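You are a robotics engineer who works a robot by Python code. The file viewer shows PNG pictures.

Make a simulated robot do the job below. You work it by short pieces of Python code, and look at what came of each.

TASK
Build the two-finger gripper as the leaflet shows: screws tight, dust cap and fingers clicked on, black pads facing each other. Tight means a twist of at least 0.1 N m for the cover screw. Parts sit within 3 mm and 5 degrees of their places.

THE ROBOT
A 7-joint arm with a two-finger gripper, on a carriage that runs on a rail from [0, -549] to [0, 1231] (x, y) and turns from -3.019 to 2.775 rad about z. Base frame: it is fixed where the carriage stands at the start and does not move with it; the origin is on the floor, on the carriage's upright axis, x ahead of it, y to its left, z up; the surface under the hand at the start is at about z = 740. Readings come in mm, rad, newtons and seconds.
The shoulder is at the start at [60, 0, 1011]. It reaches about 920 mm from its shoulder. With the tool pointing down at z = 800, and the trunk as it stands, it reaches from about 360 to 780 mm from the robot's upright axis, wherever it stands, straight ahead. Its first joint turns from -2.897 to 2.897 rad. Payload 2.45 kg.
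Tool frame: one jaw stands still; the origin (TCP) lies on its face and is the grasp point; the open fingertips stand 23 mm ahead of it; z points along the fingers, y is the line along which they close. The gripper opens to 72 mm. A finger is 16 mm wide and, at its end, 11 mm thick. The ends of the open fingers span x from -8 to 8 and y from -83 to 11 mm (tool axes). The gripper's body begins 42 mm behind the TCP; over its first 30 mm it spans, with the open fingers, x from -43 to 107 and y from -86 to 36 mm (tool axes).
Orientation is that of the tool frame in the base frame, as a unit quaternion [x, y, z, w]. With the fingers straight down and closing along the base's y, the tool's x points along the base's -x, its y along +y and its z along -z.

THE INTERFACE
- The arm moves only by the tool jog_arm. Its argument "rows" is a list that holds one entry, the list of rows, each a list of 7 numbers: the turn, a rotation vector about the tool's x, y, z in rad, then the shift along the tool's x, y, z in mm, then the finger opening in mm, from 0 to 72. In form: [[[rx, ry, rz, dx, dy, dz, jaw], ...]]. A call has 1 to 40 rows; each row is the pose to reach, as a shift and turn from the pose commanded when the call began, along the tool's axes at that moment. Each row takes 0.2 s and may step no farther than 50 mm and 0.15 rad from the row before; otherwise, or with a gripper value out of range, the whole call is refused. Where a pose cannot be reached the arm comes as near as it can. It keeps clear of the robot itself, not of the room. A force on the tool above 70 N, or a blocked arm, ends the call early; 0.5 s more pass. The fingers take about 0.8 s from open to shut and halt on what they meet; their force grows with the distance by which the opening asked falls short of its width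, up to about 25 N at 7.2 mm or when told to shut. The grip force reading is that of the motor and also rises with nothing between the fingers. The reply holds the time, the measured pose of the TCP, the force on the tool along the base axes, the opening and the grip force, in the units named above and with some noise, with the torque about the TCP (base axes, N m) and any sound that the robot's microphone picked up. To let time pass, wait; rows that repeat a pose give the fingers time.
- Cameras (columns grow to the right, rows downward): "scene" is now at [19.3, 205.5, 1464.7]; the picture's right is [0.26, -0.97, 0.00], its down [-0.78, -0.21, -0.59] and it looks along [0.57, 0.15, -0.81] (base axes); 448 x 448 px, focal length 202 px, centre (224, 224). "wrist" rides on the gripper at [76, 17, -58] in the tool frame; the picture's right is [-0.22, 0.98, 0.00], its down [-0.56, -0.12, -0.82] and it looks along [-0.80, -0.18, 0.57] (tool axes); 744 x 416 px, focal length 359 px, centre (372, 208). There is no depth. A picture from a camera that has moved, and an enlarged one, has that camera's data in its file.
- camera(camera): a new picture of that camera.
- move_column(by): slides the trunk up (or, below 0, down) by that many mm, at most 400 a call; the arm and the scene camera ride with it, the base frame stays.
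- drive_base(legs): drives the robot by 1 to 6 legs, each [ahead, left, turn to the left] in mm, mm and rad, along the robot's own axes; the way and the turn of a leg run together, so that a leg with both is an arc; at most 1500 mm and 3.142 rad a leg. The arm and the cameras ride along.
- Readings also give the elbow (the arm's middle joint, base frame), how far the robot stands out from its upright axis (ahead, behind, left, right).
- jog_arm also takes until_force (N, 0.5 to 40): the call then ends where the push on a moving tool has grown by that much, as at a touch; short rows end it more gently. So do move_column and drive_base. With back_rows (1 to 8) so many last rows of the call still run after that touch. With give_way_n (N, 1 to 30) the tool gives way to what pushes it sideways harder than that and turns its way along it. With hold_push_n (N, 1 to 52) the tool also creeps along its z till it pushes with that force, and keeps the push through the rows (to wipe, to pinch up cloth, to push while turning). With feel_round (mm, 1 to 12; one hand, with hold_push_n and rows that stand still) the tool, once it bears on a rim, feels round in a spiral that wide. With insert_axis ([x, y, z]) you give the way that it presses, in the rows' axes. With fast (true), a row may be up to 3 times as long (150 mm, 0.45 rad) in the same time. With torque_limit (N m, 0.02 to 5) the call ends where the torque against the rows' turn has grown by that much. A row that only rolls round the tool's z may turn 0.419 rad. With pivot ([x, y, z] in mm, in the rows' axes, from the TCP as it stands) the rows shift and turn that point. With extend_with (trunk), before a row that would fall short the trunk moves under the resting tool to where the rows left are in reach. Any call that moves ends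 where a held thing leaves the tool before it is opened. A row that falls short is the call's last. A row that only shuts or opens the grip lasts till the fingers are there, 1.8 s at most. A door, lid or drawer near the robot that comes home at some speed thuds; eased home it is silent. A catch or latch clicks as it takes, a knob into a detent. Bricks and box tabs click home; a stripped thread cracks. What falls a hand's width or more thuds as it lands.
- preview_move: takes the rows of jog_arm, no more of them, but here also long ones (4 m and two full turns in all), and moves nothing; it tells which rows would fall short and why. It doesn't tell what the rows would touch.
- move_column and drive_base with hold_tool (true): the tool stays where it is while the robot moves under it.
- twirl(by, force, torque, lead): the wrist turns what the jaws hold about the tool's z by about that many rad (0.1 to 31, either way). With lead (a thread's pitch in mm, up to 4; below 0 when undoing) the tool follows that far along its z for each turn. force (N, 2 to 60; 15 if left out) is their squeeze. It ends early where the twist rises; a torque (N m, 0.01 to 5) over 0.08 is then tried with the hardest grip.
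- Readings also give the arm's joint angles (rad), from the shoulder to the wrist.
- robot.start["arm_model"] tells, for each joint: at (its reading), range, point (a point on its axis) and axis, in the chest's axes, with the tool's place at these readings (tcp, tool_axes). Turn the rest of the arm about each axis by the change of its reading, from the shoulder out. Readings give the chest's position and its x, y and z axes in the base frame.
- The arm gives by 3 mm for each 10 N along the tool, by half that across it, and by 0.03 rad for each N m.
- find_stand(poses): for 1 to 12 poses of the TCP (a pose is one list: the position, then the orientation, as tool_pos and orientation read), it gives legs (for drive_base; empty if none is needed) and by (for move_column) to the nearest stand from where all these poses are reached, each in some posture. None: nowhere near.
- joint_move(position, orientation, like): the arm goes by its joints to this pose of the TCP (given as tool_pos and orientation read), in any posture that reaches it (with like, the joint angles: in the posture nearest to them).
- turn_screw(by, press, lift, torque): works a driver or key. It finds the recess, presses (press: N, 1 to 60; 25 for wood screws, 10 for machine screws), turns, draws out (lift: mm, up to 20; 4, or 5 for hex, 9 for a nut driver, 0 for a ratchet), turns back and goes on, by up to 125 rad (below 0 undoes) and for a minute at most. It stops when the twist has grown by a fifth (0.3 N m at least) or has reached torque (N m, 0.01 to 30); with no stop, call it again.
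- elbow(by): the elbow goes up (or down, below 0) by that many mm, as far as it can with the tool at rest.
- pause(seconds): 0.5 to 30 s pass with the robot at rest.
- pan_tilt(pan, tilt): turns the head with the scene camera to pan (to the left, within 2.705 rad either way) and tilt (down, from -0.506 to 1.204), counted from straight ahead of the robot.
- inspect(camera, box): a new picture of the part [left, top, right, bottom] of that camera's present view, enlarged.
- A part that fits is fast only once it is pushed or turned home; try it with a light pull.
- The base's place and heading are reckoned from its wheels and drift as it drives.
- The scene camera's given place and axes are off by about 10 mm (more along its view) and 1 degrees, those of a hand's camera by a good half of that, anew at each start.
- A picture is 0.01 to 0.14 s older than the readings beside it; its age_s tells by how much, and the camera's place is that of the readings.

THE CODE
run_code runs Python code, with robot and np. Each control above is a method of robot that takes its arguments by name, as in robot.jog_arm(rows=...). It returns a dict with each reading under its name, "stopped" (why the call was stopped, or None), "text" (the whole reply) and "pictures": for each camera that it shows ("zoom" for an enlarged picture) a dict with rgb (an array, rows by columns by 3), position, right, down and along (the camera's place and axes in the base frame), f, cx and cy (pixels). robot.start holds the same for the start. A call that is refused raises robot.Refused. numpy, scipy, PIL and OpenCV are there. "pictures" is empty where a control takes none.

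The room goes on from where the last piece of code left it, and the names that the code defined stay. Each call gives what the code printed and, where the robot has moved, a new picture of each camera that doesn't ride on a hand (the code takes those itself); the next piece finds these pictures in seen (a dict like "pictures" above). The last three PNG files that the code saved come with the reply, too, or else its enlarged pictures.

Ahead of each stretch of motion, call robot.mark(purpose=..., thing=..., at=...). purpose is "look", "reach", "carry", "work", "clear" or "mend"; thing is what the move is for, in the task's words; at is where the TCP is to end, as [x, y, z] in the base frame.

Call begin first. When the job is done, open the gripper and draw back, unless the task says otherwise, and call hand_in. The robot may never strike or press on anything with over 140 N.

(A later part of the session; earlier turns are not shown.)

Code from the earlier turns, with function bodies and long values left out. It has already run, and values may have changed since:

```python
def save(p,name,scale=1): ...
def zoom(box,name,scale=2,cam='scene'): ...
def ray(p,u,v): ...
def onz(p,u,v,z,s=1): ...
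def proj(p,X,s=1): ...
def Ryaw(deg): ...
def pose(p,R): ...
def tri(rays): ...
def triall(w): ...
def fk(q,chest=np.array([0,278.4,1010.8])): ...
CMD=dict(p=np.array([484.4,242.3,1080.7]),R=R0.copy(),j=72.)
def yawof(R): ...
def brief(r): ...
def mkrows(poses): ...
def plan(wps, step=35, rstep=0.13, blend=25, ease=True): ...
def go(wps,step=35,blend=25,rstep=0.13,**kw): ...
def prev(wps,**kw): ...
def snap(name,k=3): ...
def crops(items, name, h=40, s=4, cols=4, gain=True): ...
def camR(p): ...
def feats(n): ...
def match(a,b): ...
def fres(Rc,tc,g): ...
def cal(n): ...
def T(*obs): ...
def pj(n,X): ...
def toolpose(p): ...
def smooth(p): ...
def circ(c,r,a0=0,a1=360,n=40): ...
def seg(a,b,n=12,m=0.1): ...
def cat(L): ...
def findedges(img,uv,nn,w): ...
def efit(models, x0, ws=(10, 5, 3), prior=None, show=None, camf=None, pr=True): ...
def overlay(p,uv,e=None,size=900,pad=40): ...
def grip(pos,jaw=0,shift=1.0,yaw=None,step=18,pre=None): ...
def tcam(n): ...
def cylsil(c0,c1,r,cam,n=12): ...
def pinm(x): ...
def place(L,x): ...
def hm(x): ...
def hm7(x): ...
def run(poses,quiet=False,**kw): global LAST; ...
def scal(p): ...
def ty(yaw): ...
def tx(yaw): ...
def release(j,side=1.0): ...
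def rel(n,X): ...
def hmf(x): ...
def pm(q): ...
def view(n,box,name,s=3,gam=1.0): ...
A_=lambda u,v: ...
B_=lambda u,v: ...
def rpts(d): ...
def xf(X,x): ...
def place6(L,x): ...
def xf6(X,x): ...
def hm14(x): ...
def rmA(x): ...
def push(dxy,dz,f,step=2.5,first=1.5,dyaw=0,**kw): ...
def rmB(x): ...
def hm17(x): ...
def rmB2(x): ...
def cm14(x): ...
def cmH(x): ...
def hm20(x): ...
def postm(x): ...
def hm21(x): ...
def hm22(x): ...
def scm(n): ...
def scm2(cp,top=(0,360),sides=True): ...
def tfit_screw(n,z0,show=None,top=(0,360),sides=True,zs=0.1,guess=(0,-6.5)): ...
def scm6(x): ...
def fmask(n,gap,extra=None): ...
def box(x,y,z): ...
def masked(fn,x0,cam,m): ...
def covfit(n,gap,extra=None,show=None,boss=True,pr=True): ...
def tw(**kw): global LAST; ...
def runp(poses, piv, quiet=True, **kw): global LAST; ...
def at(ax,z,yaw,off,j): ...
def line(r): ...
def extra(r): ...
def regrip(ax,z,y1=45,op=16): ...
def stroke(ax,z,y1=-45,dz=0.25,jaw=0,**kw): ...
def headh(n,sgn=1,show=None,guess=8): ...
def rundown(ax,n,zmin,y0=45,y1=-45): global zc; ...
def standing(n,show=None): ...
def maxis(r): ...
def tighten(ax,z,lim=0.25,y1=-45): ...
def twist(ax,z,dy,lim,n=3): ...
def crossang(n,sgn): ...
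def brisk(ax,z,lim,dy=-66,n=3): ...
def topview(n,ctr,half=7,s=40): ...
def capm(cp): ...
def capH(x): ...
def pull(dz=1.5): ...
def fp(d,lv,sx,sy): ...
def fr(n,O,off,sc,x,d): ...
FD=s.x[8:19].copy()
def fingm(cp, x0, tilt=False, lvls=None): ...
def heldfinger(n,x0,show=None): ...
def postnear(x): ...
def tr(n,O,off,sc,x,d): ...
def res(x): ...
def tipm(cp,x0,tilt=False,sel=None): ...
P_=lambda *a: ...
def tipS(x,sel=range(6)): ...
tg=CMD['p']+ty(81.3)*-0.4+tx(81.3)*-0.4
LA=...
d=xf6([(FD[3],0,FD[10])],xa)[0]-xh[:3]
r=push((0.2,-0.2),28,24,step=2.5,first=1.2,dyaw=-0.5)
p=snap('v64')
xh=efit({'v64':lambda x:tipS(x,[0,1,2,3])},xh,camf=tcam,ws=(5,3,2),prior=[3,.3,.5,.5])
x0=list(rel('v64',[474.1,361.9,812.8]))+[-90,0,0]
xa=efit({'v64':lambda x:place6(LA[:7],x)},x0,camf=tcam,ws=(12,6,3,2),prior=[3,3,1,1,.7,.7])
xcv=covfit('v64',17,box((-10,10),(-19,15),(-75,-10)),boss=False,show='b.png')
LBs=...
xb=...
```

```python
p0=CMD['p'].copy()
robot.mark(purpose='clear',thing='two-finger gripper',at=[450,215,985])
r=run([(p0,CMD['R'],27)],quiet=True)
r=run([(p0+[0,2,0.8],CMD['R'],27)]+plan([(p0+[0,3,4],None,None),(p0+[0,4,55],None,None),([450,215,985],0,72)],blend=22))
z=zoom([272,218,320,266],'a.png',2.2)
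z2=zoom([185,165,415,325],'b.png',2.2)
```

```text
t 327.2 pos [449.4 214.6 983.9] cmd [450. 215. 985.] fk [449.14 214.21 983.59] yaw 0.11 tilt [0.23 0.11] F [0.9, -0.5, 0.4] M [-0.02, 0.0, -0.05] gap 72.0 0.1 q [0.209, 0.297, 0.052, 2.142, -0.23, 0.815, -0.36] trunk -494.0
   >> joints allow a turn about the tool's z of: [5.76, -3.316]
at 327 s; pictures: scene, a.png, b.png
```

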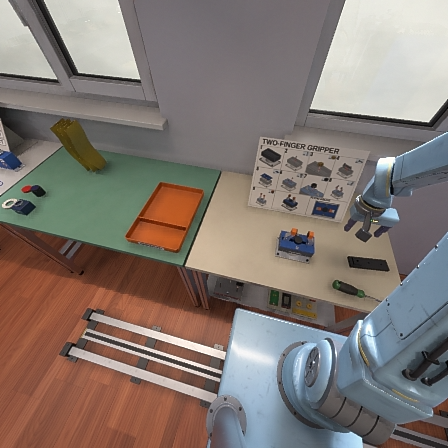

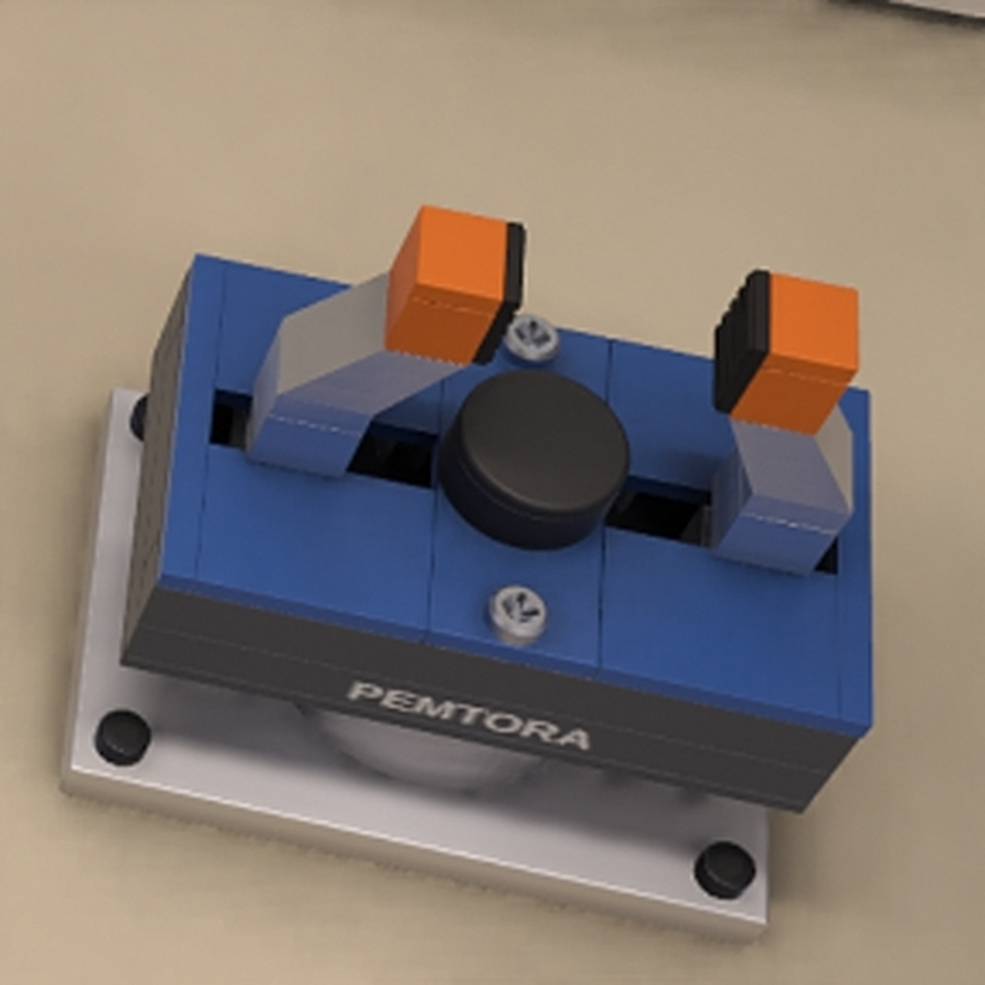

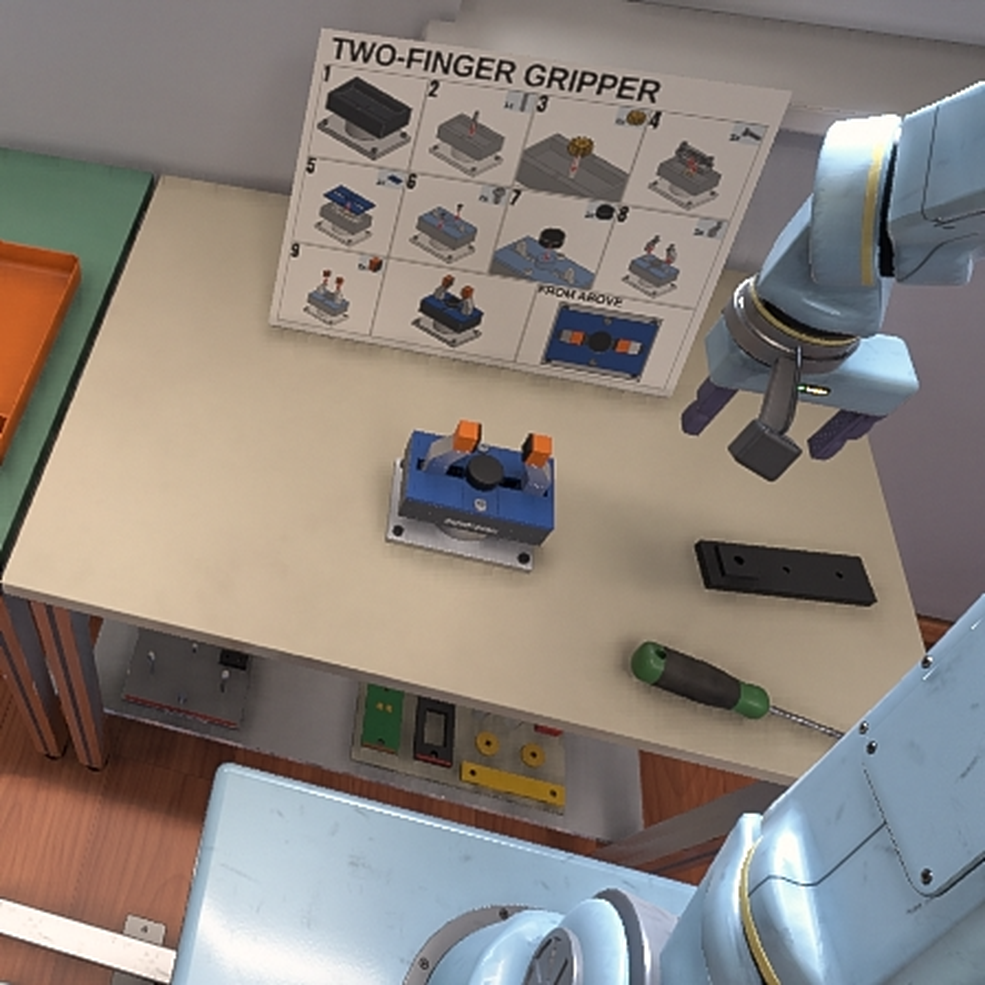

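Request:
hand_in()

```text
Handed in.
```

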